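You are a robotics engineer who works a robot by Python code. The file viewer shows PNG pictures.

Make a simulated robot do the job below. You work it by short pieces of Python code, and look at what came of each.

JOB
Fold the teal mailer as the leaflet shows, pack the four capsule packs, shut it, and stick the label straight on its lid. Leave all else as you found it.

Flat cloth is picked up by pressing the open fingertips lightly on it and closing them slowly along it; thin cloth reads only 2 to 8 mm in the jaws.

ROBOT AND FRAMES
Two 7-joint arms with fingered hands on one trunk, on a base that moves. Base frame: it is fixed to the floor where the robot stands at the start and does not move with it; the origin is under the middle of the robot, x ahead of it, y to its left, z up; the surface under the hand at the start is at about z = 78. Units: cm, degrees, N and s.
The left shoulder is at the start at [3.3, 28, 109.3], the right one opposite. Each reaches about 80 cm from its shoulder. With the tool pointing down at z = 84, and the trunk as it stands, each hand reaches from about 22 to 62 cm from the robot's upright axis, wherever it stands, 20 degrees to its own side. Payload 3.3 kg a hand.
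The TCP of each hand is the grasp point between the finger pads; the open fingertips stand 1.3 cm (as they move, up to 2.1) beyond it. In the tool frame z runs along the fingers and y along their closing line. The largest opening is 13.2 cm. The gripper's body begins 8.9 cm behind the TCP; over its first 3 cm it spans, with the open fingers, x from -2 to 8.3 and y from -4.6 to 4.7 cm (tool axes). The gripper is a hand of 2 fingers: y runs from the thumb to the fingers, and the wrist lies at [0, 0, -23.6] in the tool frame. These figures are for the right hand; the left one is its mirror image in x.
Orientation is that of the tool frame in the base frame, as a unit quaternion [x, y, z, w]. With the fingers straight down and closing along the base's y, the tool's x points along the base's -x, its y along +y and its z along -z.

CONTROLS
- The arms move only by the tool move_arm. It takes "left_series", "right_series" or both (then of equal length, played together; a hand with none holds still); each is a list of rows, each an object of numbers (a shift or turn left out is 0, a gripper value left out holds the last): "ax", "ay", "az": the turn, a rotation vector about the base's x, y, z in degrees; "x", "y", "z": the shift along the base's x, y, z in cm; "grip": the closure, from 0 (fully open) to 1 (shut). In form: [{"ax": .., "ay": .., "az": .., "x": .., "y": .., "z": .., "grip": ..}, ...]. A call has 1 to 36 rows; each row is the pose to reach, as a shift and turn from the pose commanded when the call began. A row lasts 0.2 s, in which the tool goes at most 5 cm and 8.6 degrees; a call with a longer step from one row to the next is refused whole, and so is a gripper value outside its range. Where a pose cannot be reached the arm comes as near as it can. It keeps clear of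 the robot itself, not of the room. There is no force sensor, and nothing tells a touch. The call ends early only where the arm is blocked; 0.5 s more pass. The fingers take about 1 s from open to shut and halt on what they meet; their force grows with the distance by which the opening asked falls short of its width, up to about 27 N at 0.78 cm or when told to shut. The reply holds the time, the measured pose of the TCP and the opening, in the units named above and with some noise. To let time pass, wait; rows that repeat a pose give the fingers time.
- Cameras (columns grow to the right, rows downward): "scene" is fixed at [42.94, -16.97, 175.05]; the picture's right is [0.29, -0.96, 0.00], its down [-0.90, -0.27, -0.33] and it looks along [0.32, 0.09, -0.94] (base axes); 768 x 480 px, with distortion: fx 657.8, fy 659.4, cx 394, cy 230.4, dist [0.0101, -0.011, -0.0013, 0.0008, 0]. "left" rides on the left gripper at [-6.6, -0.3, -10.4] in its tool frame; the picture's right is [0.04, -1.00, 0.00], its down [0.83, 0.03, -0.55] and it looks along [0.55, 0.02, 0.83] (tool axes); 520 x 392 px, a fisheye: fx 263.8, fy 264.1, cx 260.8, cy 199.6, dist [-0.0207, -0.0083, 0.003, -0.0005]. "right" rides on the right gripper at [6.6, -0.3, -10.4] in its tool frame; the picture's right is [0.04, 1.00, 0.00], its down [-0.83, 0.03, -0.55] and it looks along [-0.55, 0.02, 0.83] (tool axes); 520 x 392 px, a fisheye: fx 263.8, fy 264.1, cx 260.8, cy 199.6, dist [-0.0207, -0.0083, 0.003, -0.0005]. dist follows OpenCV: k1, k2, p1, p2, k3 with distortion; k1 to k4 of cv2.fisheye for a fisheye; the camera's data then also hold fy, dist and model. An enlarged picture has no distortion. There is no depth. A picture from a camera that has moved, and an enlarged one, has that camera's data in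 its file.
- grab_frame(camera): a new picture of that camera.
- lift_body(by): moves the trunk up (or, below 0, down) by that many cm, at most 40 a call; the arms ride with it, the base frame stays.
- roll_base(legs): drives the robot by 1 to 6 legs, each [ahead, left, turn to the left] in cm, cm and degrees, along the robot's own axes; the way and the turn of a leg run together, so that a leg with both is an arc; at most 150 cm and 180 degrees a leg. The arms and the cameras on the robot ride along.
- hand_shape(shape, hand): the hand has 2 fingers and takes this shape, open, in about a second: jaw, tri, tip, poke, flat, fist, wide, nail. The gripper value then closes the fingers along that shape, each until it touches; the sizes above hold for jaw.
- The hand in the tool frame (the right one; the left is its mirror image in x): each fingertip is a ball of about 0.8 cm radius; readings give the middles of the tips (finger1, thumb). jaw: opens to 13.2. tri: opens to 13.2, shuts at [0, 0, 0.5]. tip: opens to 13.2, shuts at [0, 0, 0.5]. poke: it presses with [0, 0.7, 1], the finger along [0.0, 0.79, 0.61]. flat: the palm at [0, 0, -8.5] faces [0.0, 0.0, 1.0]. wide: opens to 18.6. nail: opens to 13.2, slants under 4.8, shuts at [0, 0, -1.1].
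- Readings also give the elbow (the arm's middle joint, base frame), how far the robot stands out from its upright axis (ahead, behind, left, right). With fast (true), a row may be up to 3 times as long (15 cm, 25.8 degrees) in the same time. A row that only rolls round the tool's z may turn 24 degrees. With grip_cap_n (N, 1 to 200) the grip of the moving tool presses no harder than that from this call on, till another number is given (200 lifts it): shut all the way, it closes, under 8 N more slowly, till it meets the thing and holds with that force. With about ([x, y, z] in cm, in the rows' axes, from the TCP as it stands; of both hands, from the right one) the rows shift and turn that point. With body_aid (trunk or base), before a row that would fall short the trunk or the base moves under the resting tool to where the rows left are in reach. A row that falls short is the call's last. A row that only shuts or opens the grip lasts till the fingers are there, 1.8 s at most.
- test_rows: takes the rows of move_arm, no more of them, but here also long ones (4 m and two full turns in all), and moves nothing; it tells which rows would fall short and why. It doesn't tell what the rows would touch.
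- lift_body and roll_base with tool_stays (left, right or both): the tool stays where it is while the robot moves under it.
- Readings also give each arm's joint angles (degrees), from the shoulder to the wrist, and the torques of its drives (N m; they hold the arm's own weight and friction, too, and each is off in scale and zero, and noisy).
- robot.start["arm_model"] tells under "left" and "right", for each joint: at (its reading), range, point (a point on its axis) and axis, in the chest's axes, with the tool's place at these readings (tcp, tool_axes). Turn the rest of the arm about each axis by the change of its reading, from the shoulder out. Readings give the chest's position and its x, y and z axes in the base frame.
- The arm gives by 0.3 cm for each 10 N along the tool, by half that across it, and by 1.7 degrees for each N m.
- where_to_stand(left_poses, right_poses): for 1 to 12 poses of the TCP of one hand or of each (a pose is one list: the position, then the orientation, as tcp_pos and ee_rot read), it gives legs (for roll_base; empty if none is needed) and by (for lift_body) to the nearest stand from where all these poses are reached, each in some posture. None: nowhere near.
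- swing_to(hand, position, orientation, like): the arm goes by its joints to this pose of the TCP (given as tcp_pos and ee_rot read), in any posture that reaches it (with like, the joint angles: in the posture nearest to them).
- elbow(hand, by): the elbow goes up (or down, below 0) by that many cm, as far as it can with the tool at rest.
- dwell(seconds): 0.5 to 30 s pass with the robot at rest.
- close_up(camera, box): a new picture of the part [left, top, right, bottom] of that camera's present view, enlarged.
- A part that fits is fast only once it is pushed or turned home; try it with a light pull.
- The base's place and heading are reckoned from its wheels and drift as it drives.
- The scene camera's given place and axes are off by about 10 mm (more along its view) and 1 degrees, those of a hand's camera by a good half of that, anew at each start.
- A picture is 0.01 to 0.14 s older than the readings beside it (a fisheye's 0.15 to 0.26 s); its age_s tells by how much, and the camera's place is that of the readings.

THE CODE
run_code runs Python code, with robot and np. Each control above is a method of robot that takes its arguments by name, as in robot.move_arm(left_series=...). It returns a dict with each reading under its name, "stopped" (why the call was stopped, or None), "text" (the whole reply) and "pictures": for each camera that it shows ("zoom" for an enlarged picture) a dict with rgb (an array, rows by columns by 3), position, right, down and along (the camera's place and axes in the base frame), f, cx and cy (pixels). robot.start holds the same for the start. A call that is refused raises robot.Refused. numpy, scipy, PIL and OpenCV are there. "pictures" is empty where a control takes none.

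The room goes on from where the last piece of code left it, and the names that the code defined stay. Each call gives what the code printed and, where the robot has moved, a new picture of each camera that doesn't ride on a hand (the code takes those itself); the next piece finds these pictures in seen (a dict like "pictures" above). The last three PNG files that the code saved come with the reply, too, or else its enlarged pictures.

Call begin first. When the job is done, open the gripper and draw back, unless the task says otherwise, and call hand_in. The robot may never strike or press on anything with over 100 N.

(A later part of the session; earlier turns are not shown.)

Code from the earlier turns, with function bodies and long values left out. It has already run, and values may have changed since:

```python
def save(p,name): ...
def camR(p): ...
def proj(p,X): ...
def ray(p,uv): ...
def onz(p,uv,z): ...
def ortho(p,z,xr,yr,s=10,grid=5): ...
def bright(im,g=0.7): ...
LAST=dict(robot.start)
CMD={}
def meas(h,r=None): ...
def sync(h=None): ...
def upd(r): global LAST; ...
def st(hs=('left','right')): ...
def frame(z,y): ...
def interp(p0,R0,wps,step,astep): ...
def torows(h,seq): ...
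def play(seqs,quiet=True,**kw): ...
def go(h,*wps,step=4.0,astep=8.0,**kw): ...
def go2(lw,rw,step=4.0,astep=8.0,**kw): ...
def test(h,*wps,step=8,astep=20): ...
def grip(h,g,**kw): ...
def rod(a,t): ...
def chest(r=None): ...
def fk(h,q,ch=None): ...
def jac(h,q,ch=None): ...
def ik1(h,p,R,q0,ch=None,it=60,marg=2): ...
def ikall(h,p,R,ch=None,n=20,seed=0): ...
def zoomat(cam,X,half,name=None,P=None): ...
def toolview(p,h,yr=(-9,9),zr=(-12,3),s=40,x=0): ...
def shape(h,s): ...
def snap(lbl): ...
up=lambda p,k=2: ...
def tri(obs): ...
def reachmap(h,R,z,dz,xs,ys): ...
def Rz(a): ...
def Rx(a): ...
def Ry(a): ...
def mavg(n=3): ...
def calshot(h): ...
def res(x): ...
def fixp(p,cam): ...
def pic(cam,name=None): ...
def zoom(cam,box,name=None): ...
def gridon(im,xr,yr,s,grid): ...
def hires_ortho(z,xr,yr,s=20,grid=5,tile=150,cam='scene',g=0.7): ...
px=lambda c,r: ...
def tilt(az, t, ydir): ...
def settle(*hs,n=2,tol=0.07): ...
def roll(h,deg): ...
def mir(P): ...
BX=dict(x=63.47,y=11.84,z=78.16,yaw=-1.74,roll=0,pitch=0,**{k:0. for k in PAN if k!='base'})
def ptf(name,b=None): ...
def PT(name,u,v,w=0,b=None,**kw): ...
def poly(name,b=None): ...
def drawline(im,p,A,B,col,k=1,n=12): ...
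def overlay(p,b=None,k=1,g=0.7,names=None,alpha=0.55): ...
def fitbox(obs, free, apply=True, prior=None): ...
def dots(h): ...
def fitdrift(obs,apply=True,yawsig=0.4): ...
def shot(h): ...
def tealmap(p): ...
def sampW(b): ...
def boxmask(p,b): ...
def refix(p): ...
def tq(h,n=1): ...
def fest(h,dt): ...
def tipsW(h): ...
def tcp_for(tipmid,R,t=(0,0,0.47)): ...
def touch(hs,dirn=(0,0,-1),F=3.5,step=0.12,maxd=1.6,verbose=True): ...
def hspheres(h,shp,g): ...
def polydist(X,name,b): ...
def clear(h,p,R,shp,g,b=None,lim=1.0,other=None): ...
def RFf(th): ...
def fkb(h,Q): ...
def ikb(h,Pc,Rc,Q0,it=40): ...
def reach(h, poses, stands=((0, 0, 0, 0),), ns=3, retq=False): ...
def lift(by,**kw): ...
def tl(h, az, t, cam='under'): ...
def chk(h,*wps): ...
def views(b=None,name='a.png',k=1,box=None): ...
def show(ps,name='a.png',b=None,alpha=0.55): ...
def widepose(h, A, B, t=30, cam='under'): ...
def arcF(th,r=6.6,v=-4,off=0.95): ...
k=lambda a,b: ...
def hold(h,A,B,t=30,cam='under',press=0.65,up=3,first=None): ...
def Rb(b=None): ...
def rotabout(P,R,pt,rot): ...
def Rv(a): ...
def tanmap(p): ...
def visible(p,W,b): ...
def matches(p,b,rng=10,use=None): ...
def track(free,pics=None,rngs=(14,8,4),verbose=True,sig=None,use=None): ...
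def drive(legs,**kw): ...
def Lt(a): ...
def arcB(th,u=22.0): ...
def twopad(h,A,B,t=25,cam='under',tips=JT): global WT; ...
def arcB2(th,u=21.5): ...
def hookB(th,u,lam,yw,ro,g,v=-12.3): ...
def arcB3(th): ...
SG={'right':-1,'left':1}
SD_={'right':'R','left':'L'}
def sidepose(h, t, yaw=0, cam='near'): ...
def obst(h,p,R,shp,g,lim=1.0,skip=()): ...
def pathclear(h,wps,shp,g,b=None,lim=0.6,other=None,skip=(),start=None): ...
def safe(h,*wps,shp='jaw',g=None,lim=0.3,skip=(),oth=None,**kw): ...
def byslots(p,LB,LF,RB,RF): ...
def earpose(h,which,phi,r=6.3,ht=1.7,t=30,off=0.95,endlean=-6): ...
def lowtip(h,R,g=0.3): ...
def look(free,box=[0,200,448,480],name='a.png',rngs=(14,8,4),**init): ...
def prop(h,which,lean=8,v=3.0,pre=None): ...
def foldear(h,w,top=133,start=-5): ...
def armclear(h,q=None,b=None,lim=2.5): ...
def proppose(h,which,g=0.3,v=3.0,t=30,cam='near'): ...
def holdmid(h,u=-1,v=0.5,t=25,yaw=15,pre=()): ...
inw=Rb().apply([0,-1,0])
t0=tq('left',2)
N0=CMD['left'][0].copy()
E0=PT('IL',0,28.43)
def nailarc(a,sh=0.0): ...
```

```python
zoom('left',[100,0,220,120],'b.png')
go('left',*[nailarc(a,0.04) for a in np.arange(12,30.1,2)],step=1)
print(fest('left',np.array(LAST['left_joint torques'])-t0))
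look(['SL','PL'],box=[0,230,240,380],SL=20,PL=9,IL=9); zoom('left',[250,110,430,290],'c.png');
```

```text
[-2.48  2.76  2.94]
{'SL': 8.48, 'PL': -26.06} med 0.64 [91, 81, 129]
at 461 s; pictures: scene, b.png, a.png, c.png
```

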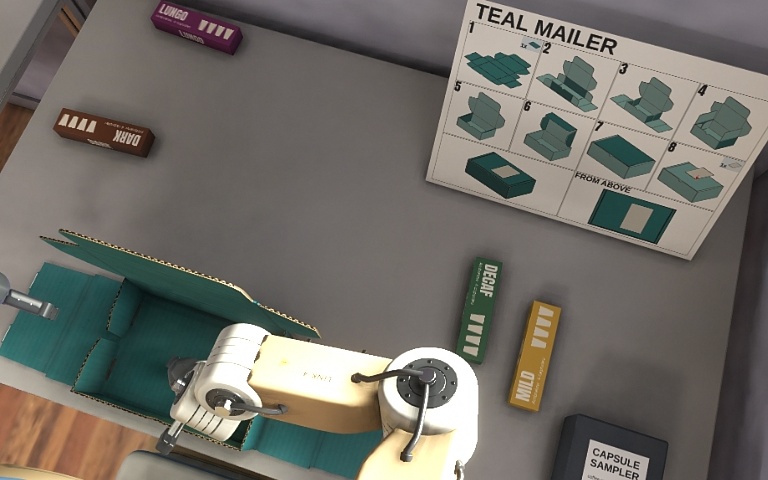

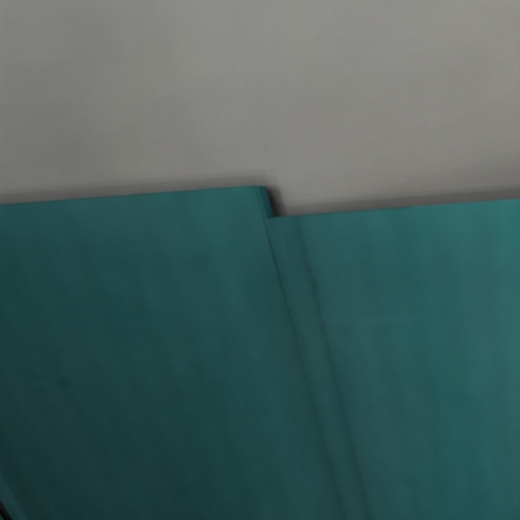

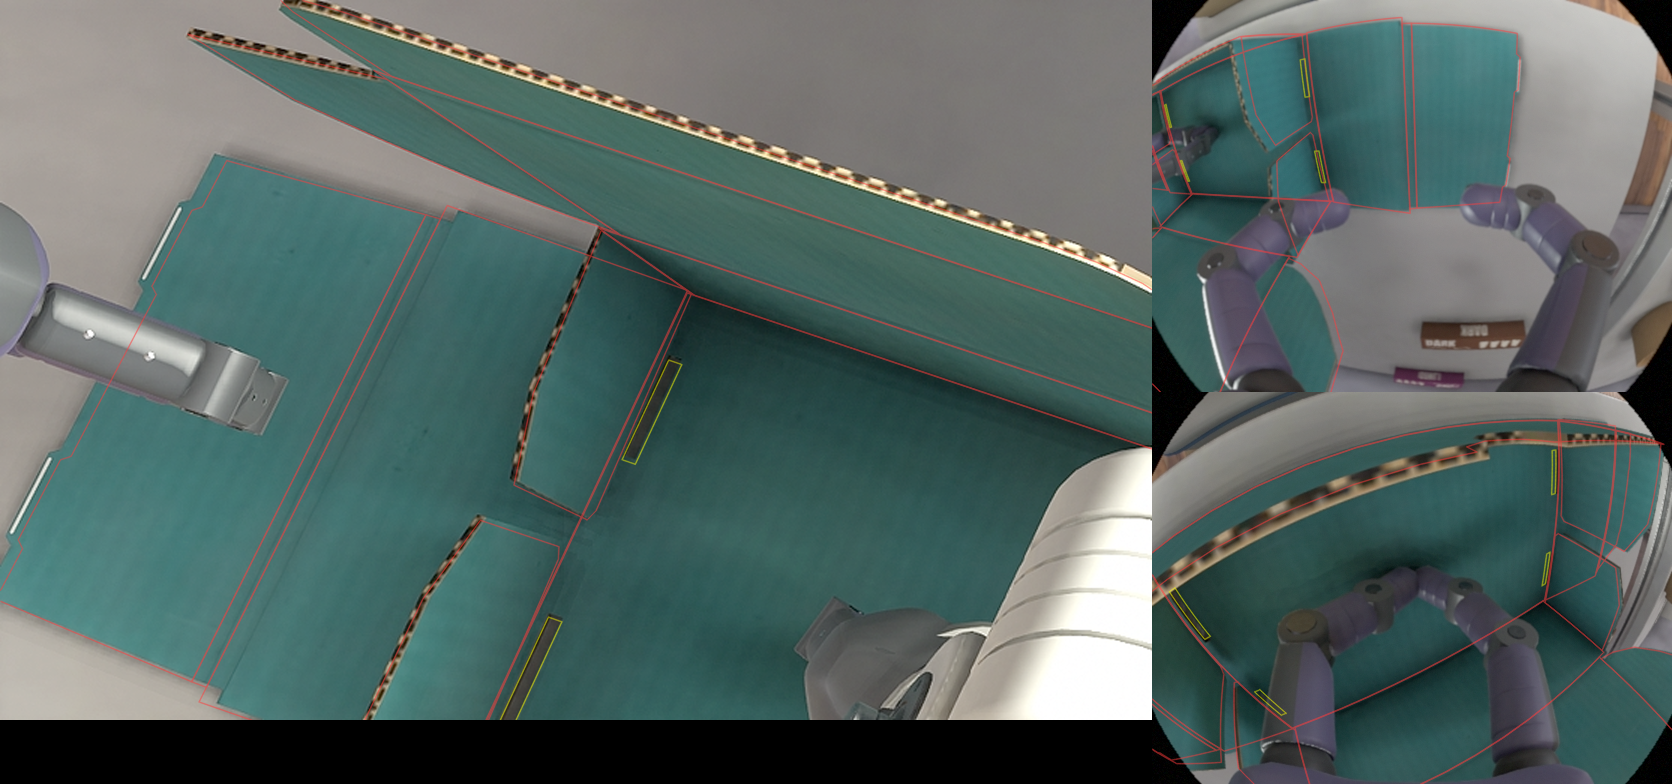

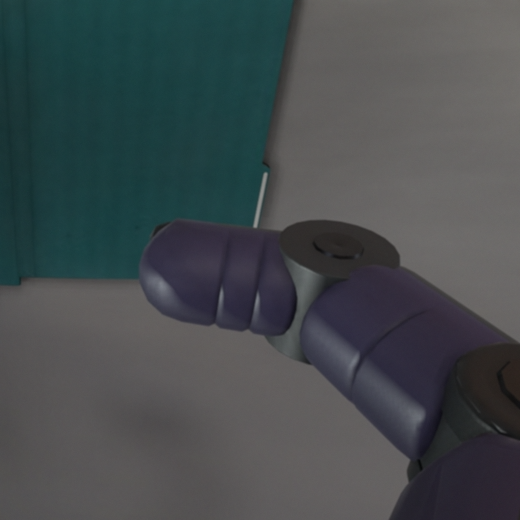

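```python
BX.update(SL=0,PL=0,IL=0)
def nailseat(h,Npre=None):
    s=SD_[h]; inw=Rb().apply([0,-SG[h],0]); R=sidepose(h,7); tp=np.array(LAST[h+'_fingertips'][1])
    P=tcp_for(PT('I'+s,0,SG[h]*(28.43+1.3),0.85),R,tp)
    safe(h,*(Npre or []),(P+[0,0,3],R),(P+[0,0,0.5],),step=3,lim=0.1); settle(h,n=1); go(h,(CMD[h][0]+[0,0,-0.25],)); t0=tq(h,2)
    for i in range(8):
        go(h,(CMD[h][0]+[0,0,-0.1],)); f=fest(h,np.array(LAST[h+'_joint torques'])-t0)
        if tipsW(h)[1][2]<79.03 and f[2]>3.5: break
    print('down',i,tipsW(h)[1],f); t0=tq(h,2)
    for i in range(10):
        go(h,(CMD[h][0]+0.15*inw,)); f=fest(h,np.array(LAST[h+'_joint torques'])-t0)
        if -f@inw>5.5: break
    print('in',i,tipsW(h)[1],f,np.round(meas(h)[0]-CMD[h][0],2)); return t0
t0=nailseat('left',[(CMD['left'][0]+[0,3,-2],)])
N0=CMD['left'][0].copy(); E0=PT('IL',0,28.43)
def nailarc(h,psi,sh=0.0): s=SD_[h]; return (N0+PT('I'+s,0,SG[h]*(28.43-sh),**{'P'+s:psi/2,'I'+s:psi/2})-E0,)
for top in (20,40):
    go('left',*[nailarc('left',a,min(0.1,0.003*a)) for a in np.arange(top-16,top+0.1,4)],step=1)
    print(top,fest('left',np.array(LAST['left_joint torques'])-t0),np.round(meas('left')[0]-CMD['left'][0],2))
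zoom('left',[250,110,430,290],'b.png'); views(dict(BX,PL=20,IL=20),box=[0,230,240,380]);
```

```text
down 7 [47.64 44.11 78.93] [0.3  1.53 3.72]
in 6 [47.66 43.43 78.78] [-1.66  6.93  4.82] [-0.04  0.27  0.42]
20 [-1.44  8.63 -1.97] [0.01 0.38 0.27]
40 [-1.64 -1.36 -6.07] [0.01 0.11 0.22]
at 476 s; pictures: scene, b.png, a.png
```

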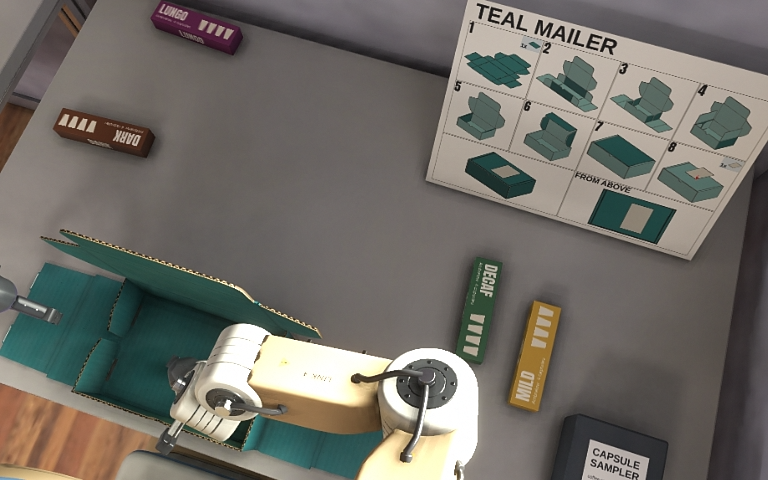

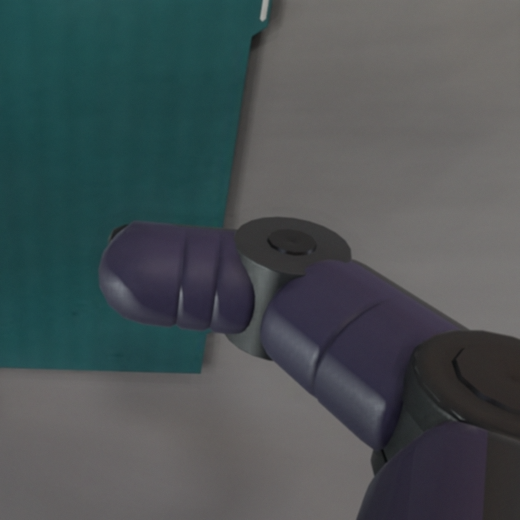

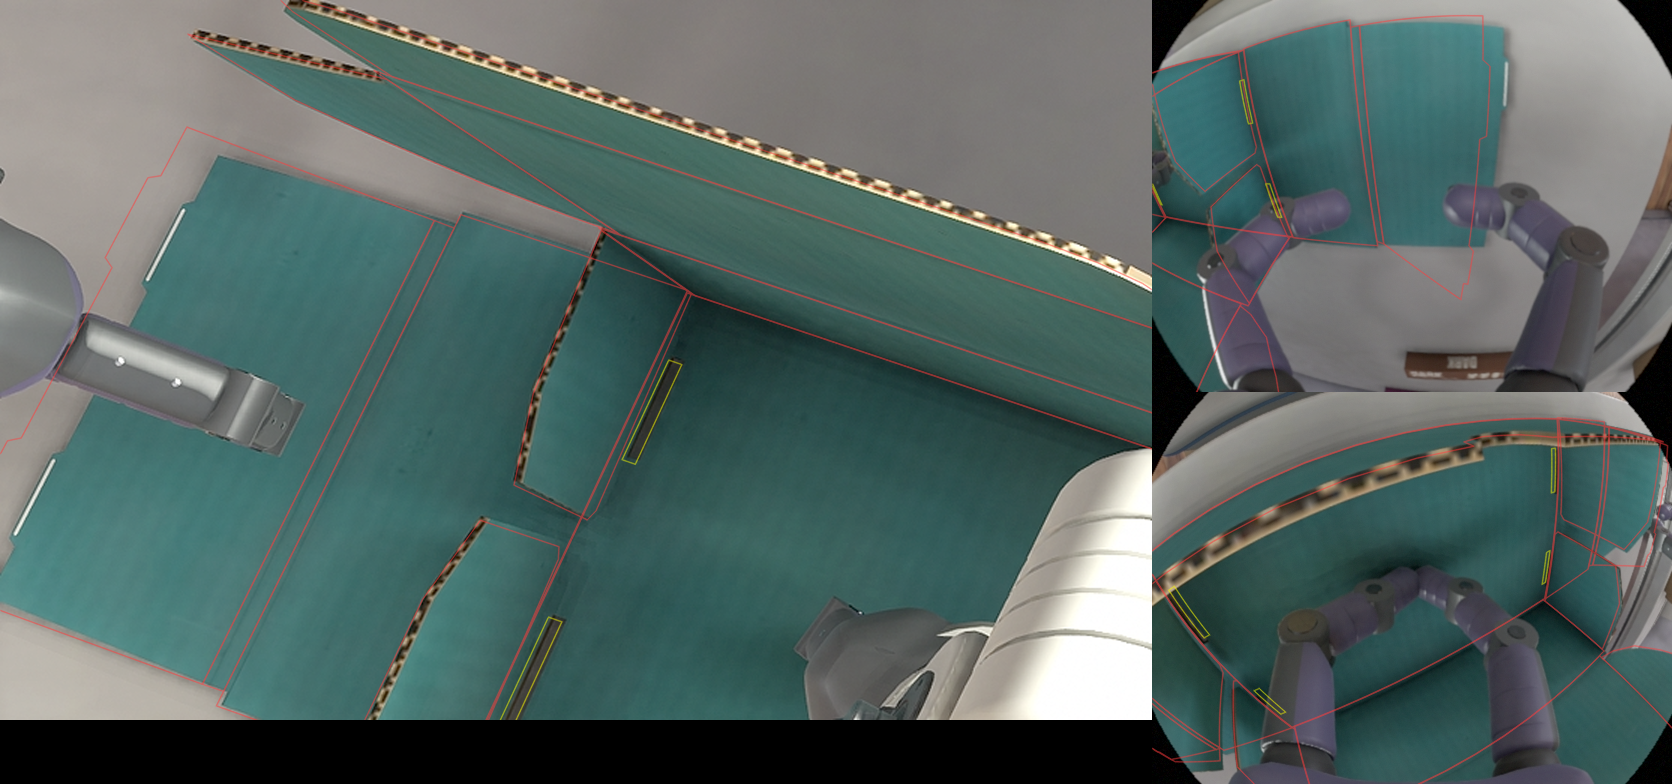

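```python
BX.update(SL=0,PL=0,IL=0)
go2([(CMD['left'][0]+[0,4,4],)],[(CMD['right'][0]+[0,0,3],),(CMD['right'][0]+[-1,0,11],)],step=3)
shape('left','jaw'); grip('left',0.6,grip_cap_n=5); grip('right',0.72,grip_cap_n=5)
tipK=np.array([0,-3.45,0.45])
def tiltprep(h):
    # h hooks its own side; the other hand pinches the front wall
    o='left' if h=='right' else 'right'; s=SD_[h]
    RP=Rb()*Ry(BX['F']-90)*tl(o,90,30); PP=tcp_for(PT('F',-13.2,SG[h]*3.5),RP)
    RK=sidepose(h,45); PK0=tcp_for(PT('I'+s,-3,SG[h]*31.2,1.15),RK,tipK); PK1=tcp_for(PT('I'+s,-3,SG[h]*25.3,1.15),RK,tipK)
    return PP,RP,PK0,PK1,RK
PP,RP,PK0,PK1,RK=tiltprep('left')
safe('left',(PK0+[0,0,4],RK),(PK0,),step=3)
safe('right',(PP+[1,-1,9],RP),step=3); settle('left','right',n=1)
look(['x','y','yaw','B','L','F'],rngs=(8,4))
PP,RP,PK0,PK1,RK=tiltprep('left')
safe('right',(PP+[0,0,5],RP),(PP,),step=2,lim=0.1); settle('right',n=2); print(tipsW('right'),PT('F',-13.2,3.5),tipsW('left'))
```

```text
{'x': 47.07, 'y': 14.37, 'yaw': -1.35, 'B': 90.03, 'L': 0.58, 'F': 87.48} med 0.44 [168, 229, 63]
[[36.31 18.25 83.22]
 [41.59 18.17 83.52]] [38.98 18.06 83.38] [[44.99 40.97 83.94]
 [45.04 45.94 79.15]]
at 491 s; pictures: scene, a.png
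```

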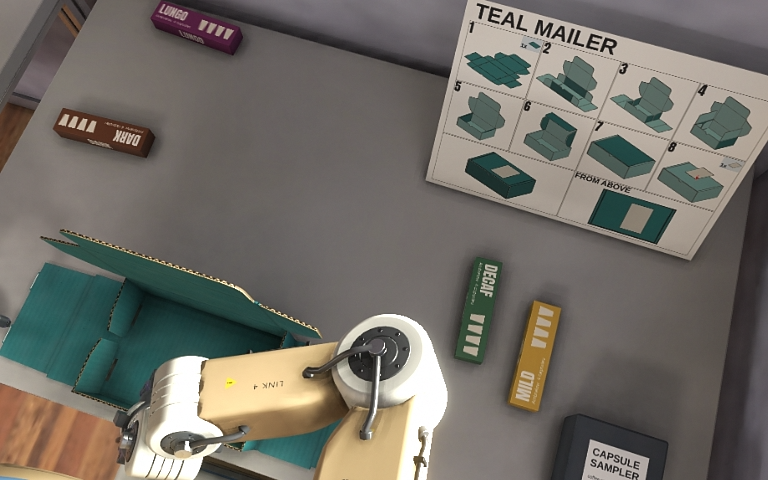

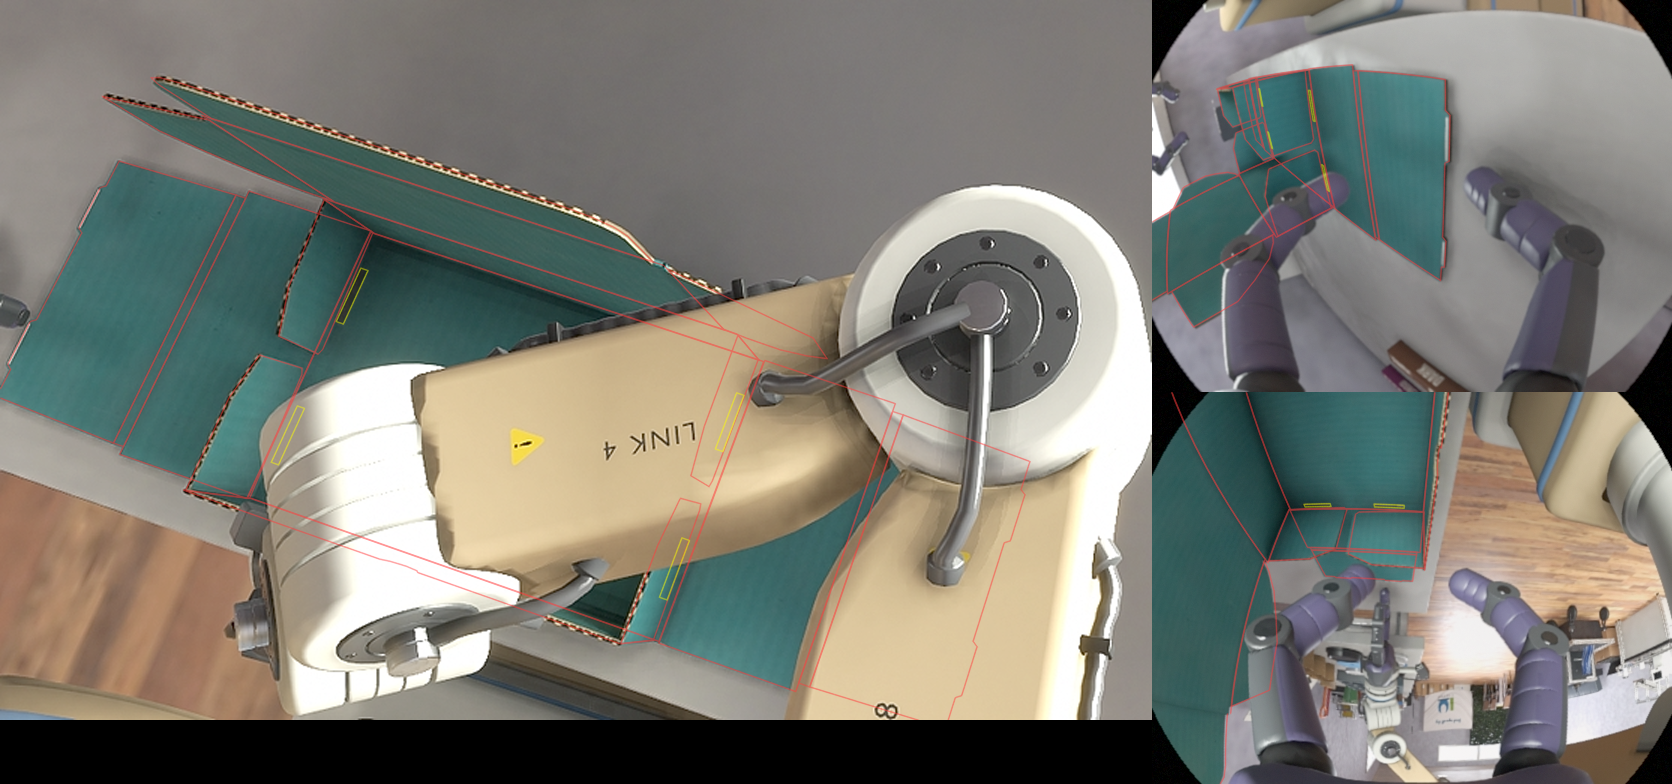

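```python
print(armclear('right',lim=6),LAST['right_elbow'])
grip('right',1,grip_cap_n=6)
piv=PT('base',8.05,0,-0.1); BXflat=dict(BX)
def Tt(a): return rotabout(PP,RP,piv,Rv(a))
chk('right',Tt(8),Tt(17))
go('right',*[Tt(a) for a in np.arange(2,16.1,2)],step=1.5)
c=rotabout(PT('base',0,0),RP,piv,Rv(16))[0]
look(['x','y','z','pitch','roll','yaw','B','F','SL'],x=c[0],y=c[1],z=c[2],pitch=16); print(PT('IL',-3,28.4),PT('IL',-3,25),tipsW('left'))
```

```text
[] [49.22, -14.51, 113.48]
{'x': 47.34, 'y': 14.31, 'z': 80.44, 'pitch': 15.26, 'roll': -0.29, 'yaw': -1.31, 'B': 89.03, 'F': 87.97, 'SL': 0.03} med 0.29 [192, 236, 66]
[45.06 42.77 81.1 ] [44.98 39.37 81.11] [[44.99 40.98 83.92]
 [45.04 45.95 79.13]]
at 495 s; pictures: scene, a.png
```

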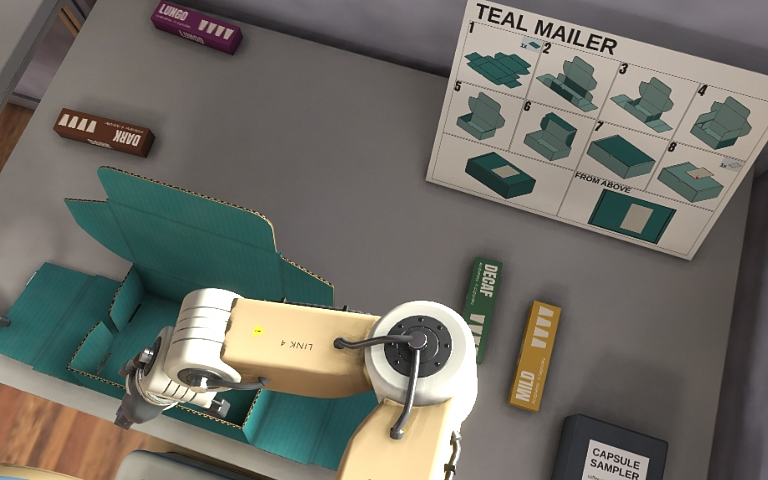

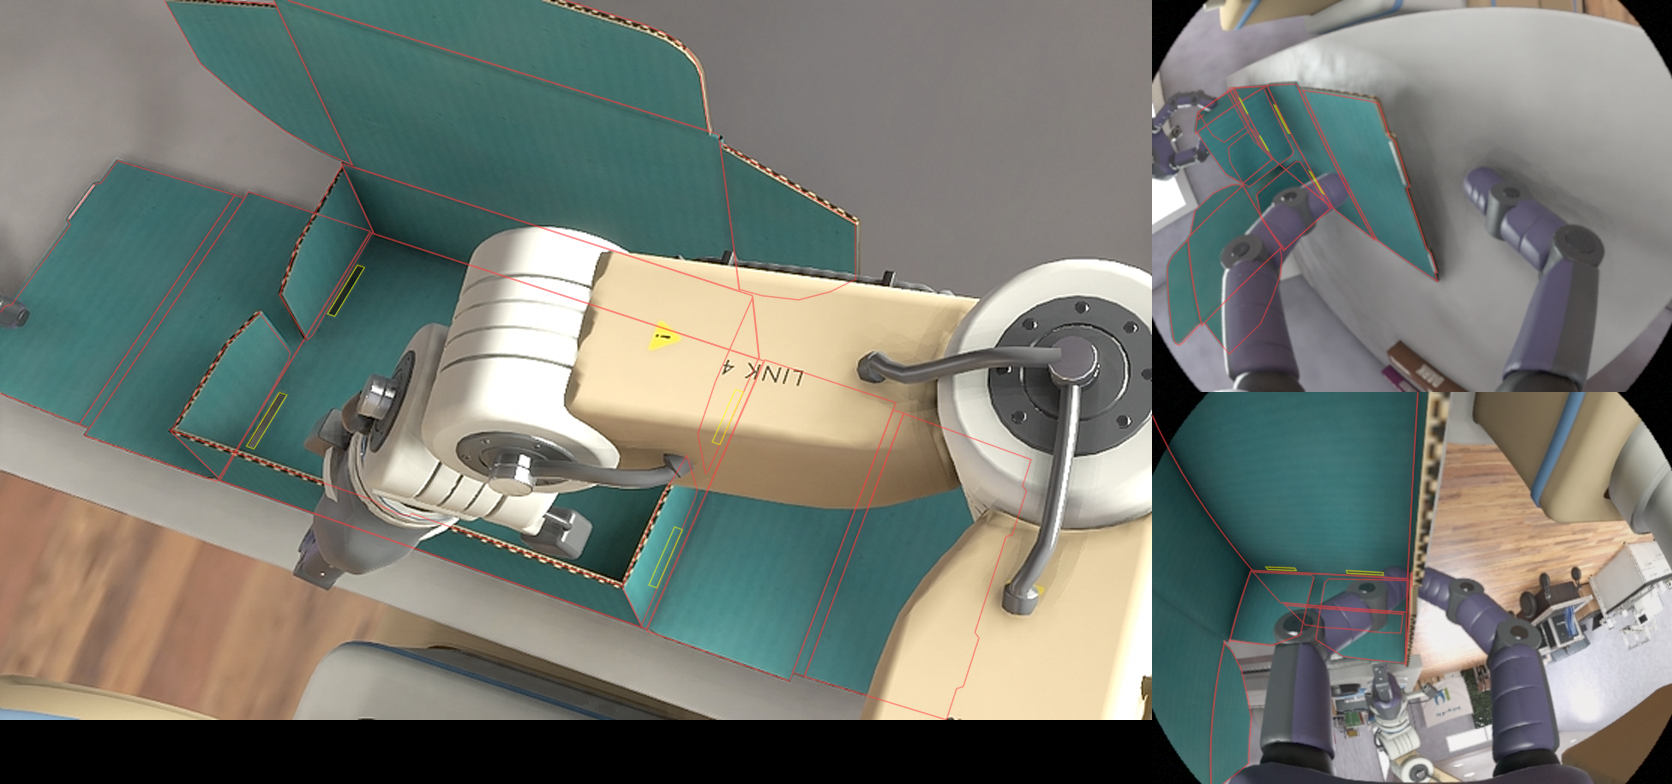

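```python
go('left',(PK1+[0,0,0.05],),(PK1+Rb().apply([1.5,0,0.05]),),step=2)
go('right',*[Tt(a) for a in np.arange(14,0.9,-2)],Tt(0.5),step=1.5)
grip('right',0.72); BX.update(BXflat); BX.update(SL=8)
go('right',(CMD['right'][0]+[0,0,6.5],),step=3); grip('right',1)
holdmid('right',u=-1,v=3.5,pre=[(CMD['right'][0]+[5,-3,1],sidepose('right',25,15))])
look(['x','y','yaw','B','L','F','SL','EFL','EBL']); print(tipsW('left'))
```

```text
right touch f 6.4 lag 0.12 tips [[45.99, 11.49, 79.56], [45.67, 10.38, 79.33]]
{'x': 47.01, 'y': 14.02, 'yaw': -3.31, 'B': 89.2, 'L': 1.02, 'F': 86.07, 'SL': 12.79, 'EFL': 88.92, 'EBL': 90.77} med 0.36 [201, 242, 50]
[[46.35 34.74 84.17]
 [46.43 39.64 79.25]]
at 512 s; pictures: scene, a.png
```

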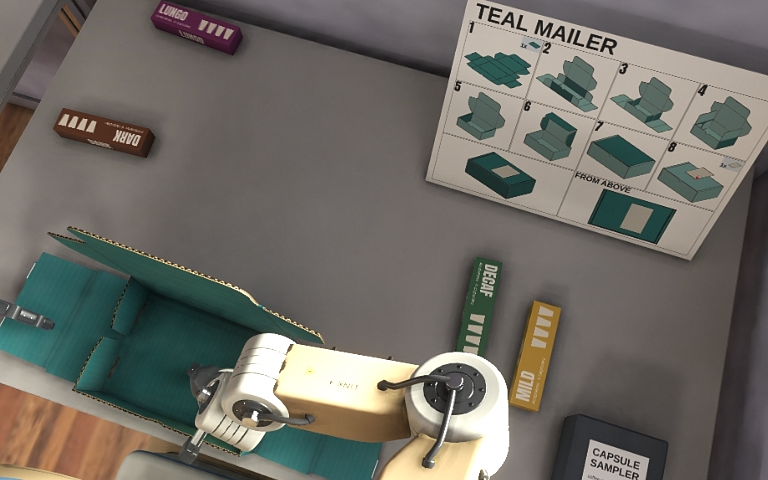

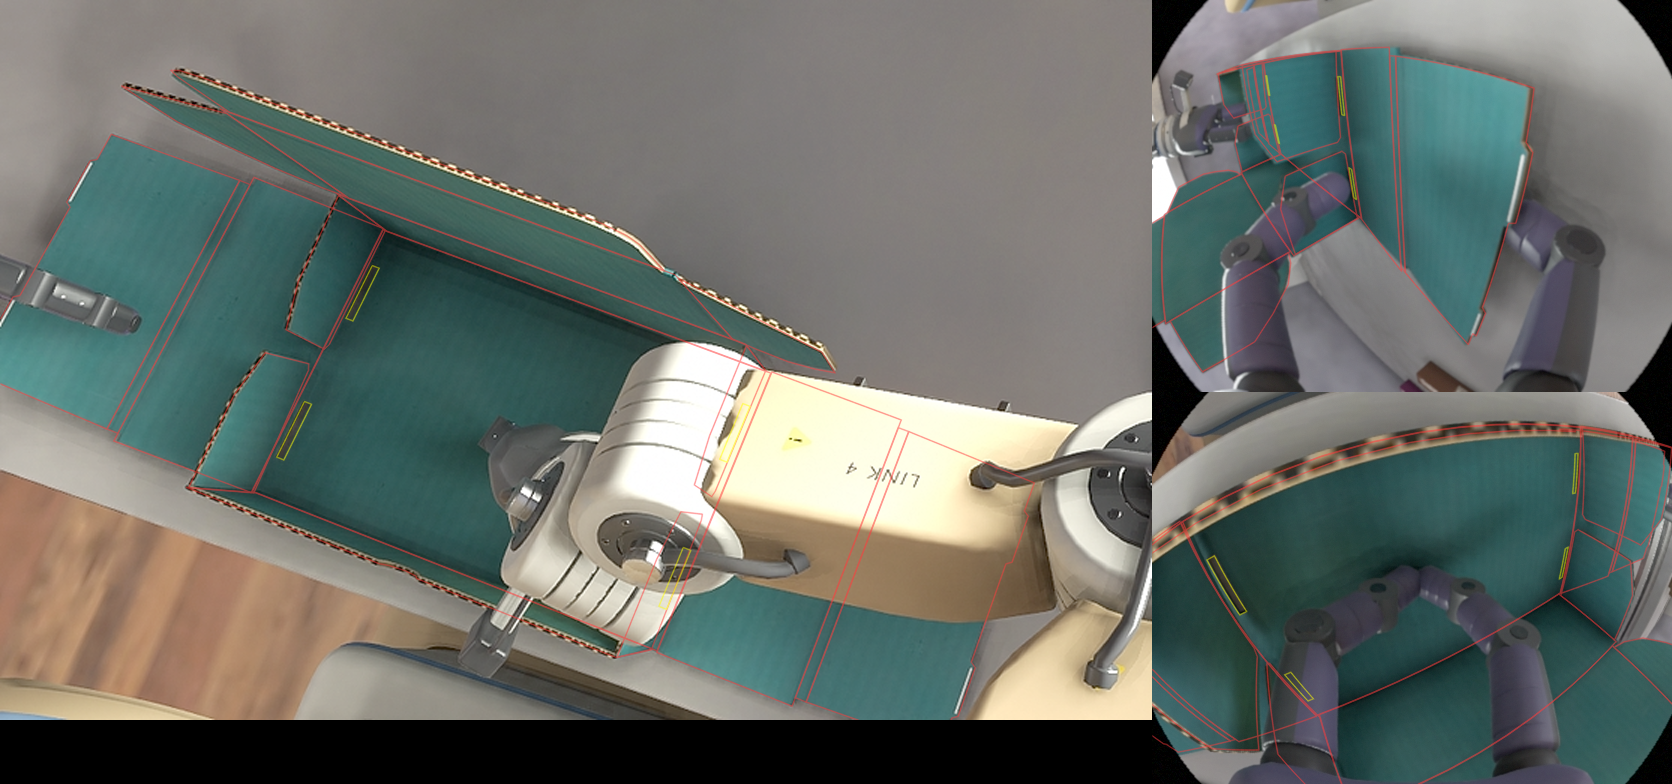

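```python
def arcS(h,a,r=12.6,u=-0.5):
    s=SD_[h]; R=sidepose(h,np.interp(a,[15,60],[45,52])); return tcp_for(PT('I'+s,u,SG[h]*(12.33+r),-0.95,**{'S'+s:a,'P'+s:0,'I'+s:0}),R,tipK),R
for a in (12,30,60,90): print(a,clear('left',*arcS('left',a),'jaw',0.6,dict(BX,SL=a),other=(*meas('right'),'jaw',1)),polydist(np.array([PT('IL',7.5-0.03*k,21+k,SL=a) for k in range(8)]),'WL',BX).min())
chk('left',*[arcS('left',a) for a in (12,30,60,90)])
go('left',*[arcS('left',a) for a in list(range(10,61,5))],step=2)
look(['x','y','yaw','SL','PL'],SL=58,PL=3,IL=2,box=[0,200,320,400])
go('left',*[arcS('left',a) for a in list(range(65,91,5))],step=2)
look(['x','y','yaw','SL','PL','F','B','L'],SL=88,box=[0,200,320,400],name='b.png');
```

```text
12 [(-0.78, 'IL', 't2'), (0.97, 'table', 'ttip')] 9.889393452569195
30 [(0.02, 'IL', 'ttip')] 7.326382181285535
60 [(0.02, 'IL', 'ttip')] 2.3209948688343776
90 [(0.01, 'IL', 'ttip')] 0.5327397967912294
{'x': 47.05, 'y': 14.09, 'yaw': -3.3, 'SL': 53.81, 'PL': 13.18} med 0.38 [133, 264, 42]
{'x': 47.04, 'y': 14.0, 'yaw': -3.25, 'SL': 84.71, 'PL': 17.11, 'F': 86.09, 'B': 89.24, 'L': 1.08} med 0.52 [105, 190, 27]
at 516 s; pictures: scene, a.png, b.png
```

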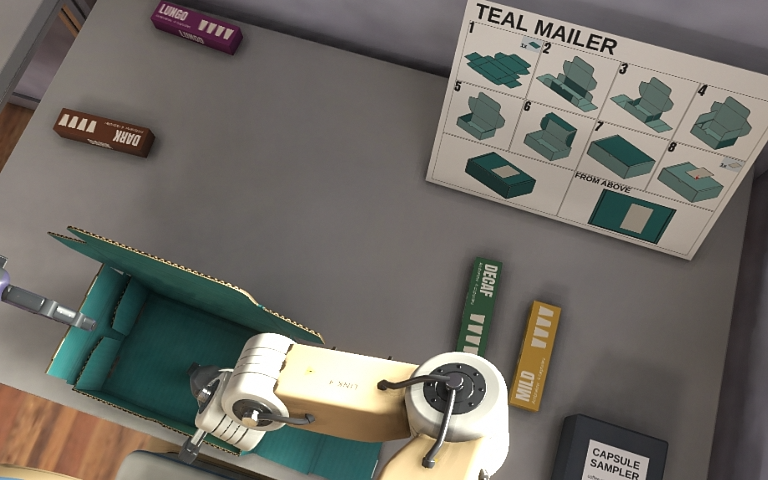

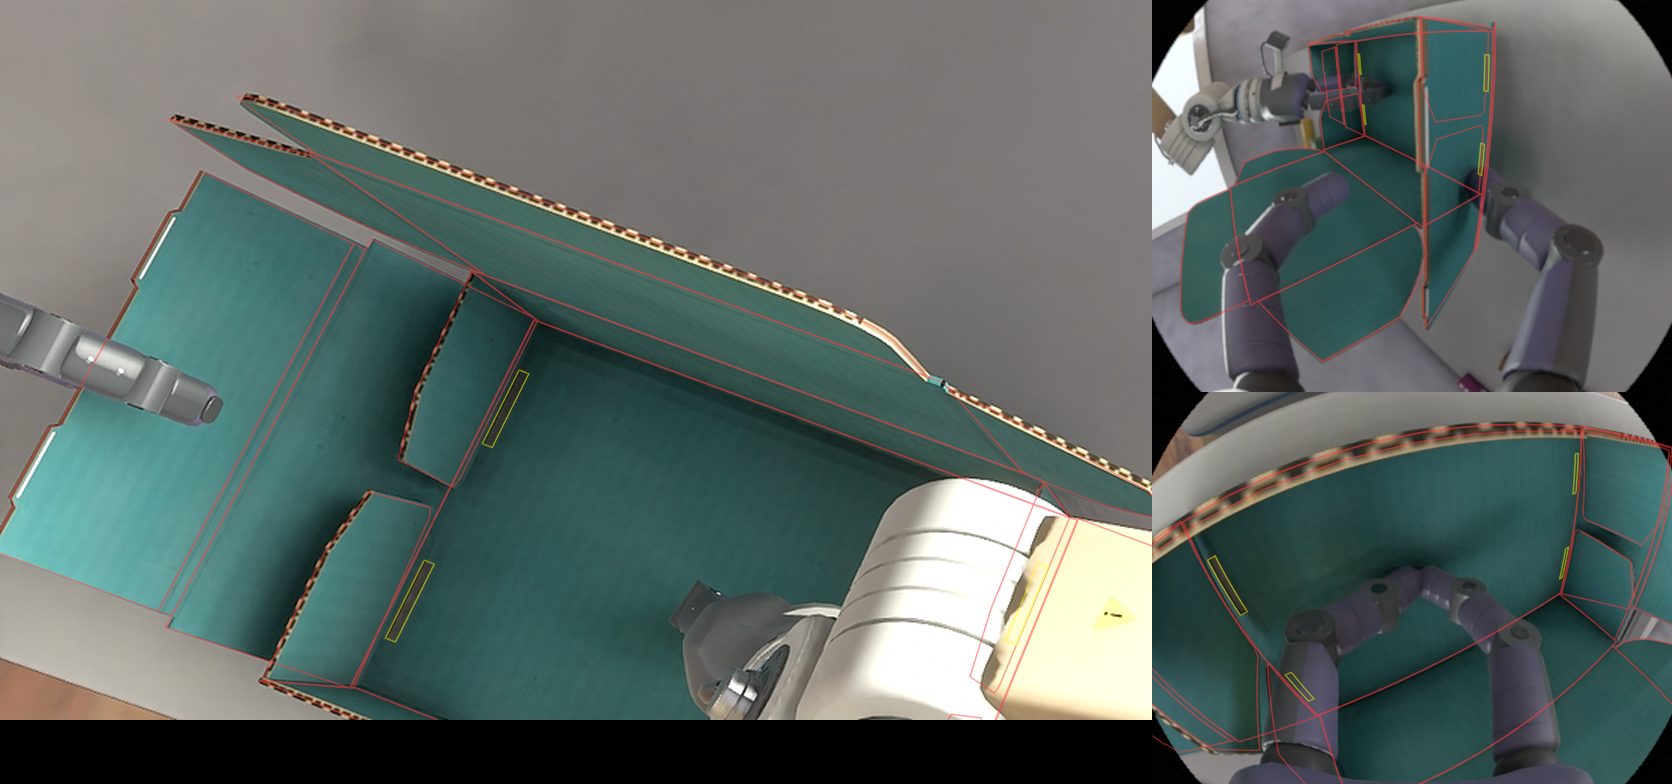

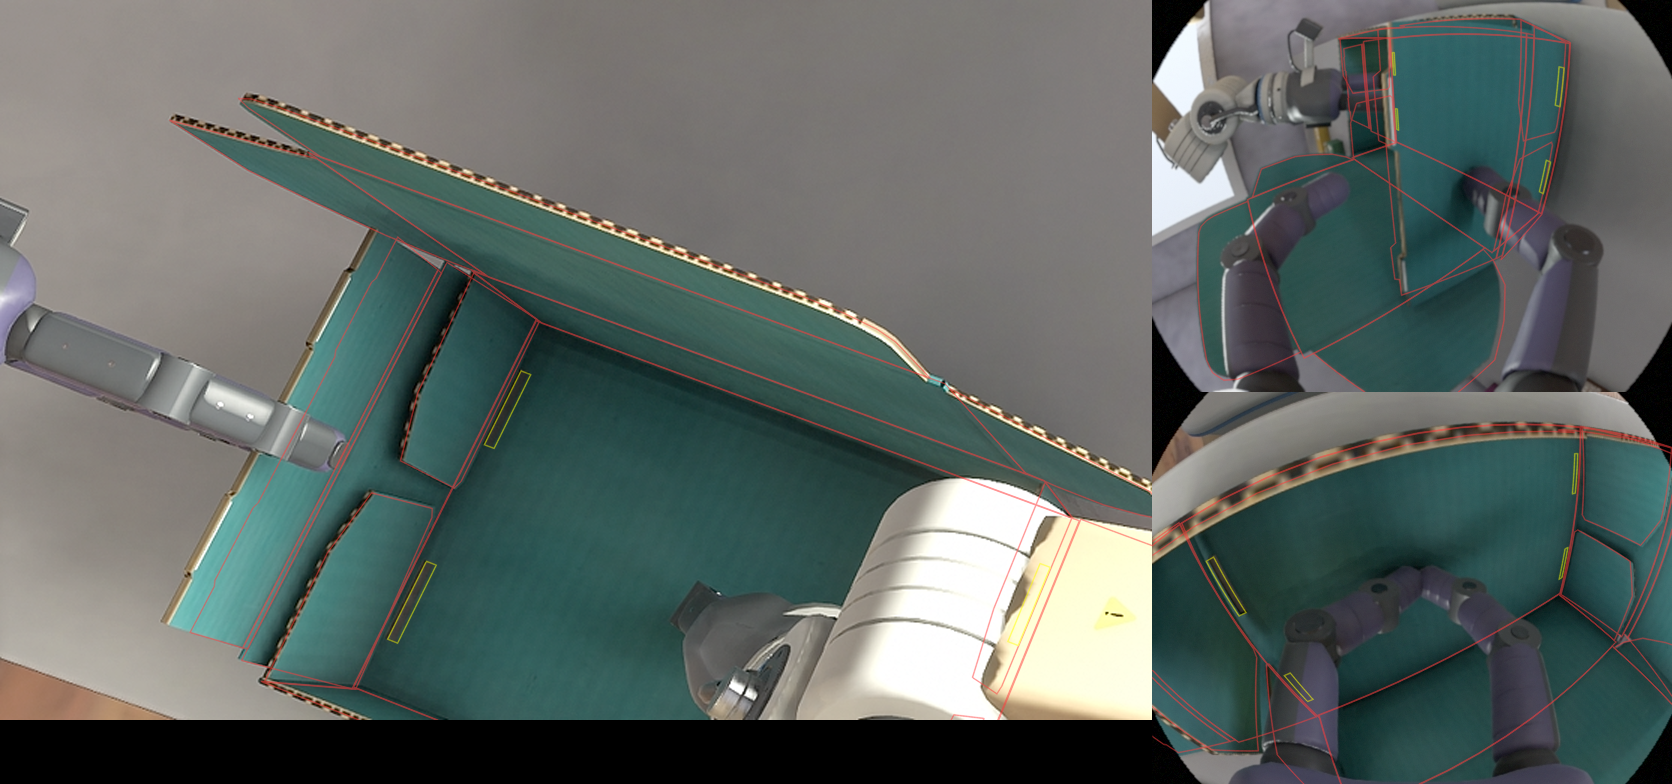

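```python
def arcI(h,psi,r=4.2,u=-0.5,t=52,S=90):
    s=SD_[h]; R=sidepose(h,t); return tcp_for(PT('I'+s,u,SG[h]*(20.85+r),-0.95,**{'S'+s:S,'P'+s:psi/2,'I'+s:psi/2}),R,tipK),R
go('left',*[arcI('left',a) for a in (8,16,24,32)],step=1)
p=zoom('scene',[40,240,200,400],'b.png')
BX.update(SL=90,PL=16,IL=16); ps=views(box=[0,200,320,400])
```

```text
at 517 s; pictures: scene, b.png, a.png
```

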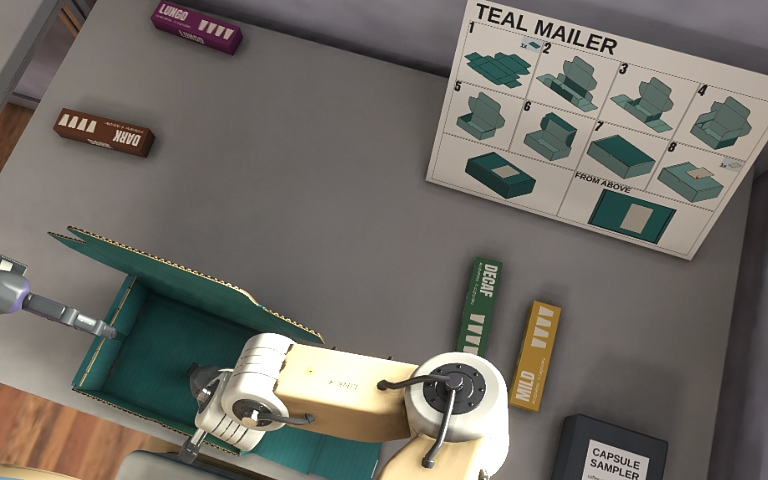

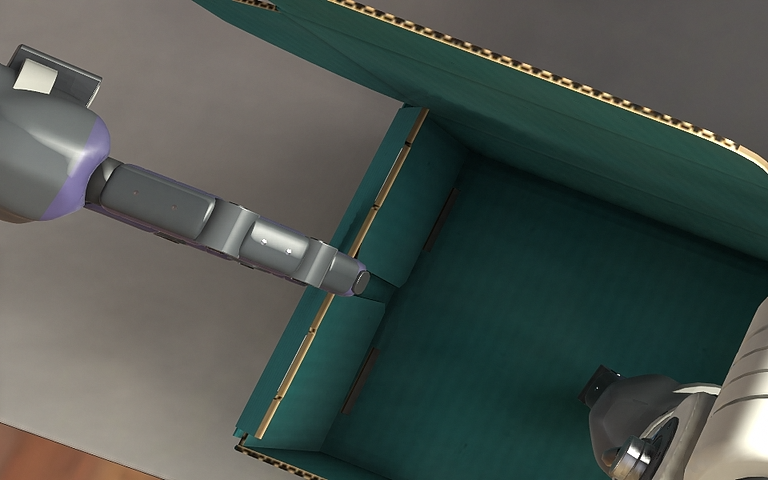

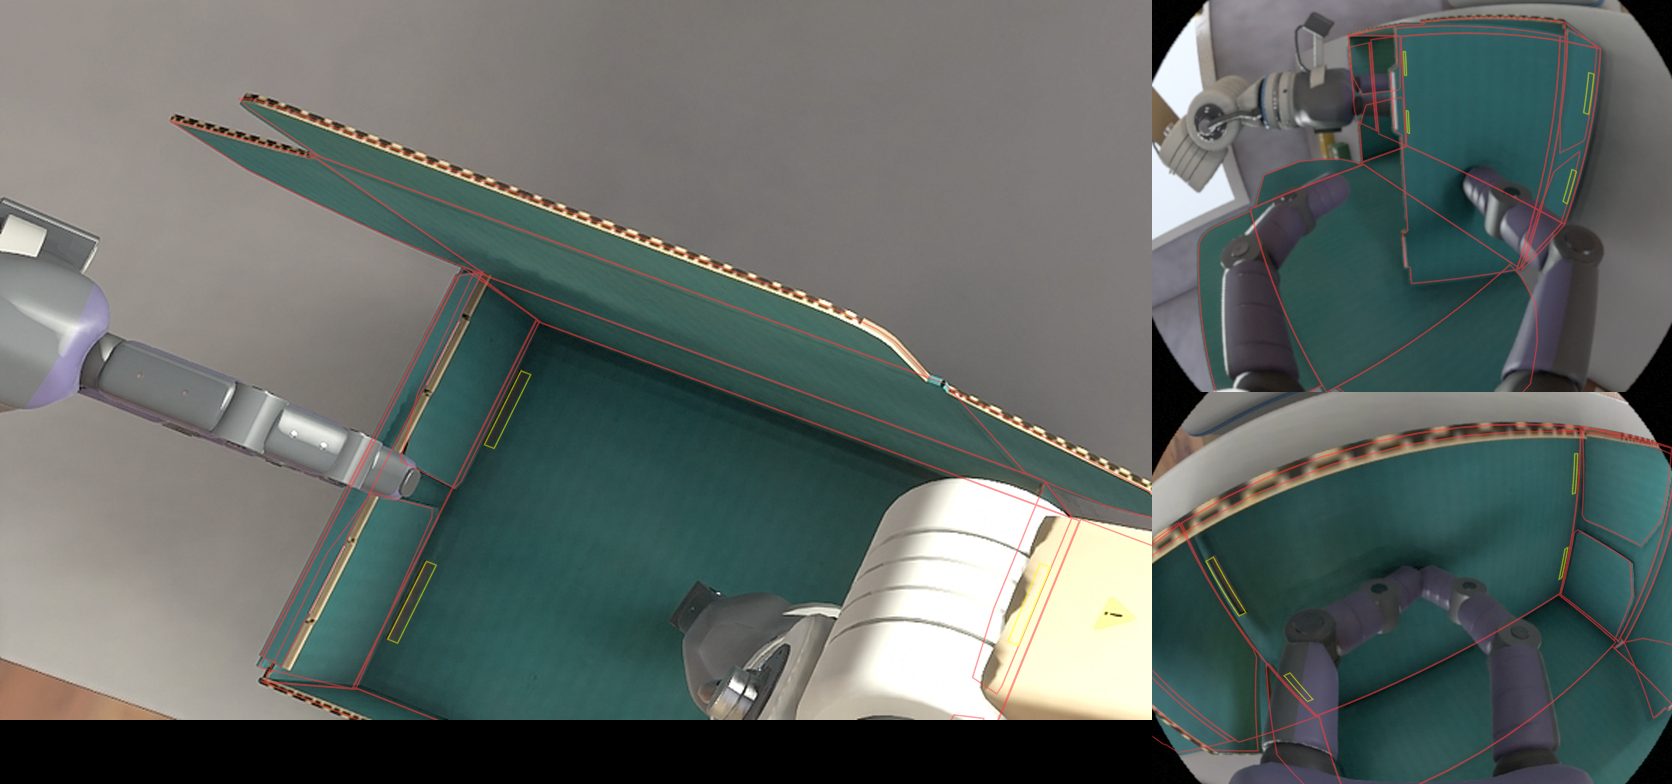

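```python
T_=lambda a: np.interp(a,[32,95],[52,25])
for a in (60,95): print(clear('left',*arcI('left',a,t=T_(a)),'jaw',0.6,dict(BX,SL=90,PL=a/2,IL=a/2),other=(*meas('right'),'jaw',1)))
go('left',*[arcI('left',a,t=T_(a)) for a in range(40,97,8)],step=1.5)
BX.update(SL=90,PL=49,IL=49); views(box=[0,200,320,400])
go('left',*[arcI('left',a,t=T_(a)) for a in range(86,55,-10)],*[arcI('left',50,t=50,S=s) for s in (82,72,62,52,45)],step=2)
BX.update(SL=58,PL=30,IL=30); ps=look(['SL','PL'],box=[0,200,320,400],name='b.png')
```

```text
[(-0.0, 'IL', 'ttip')]
[(-0.01, 'IL', 'ttip')]
{'SL': 59.84, 'PL': 27.26} med 0.45 [150, 181, 35]
at 523 s; pictures: scene, a.png, b.png
```

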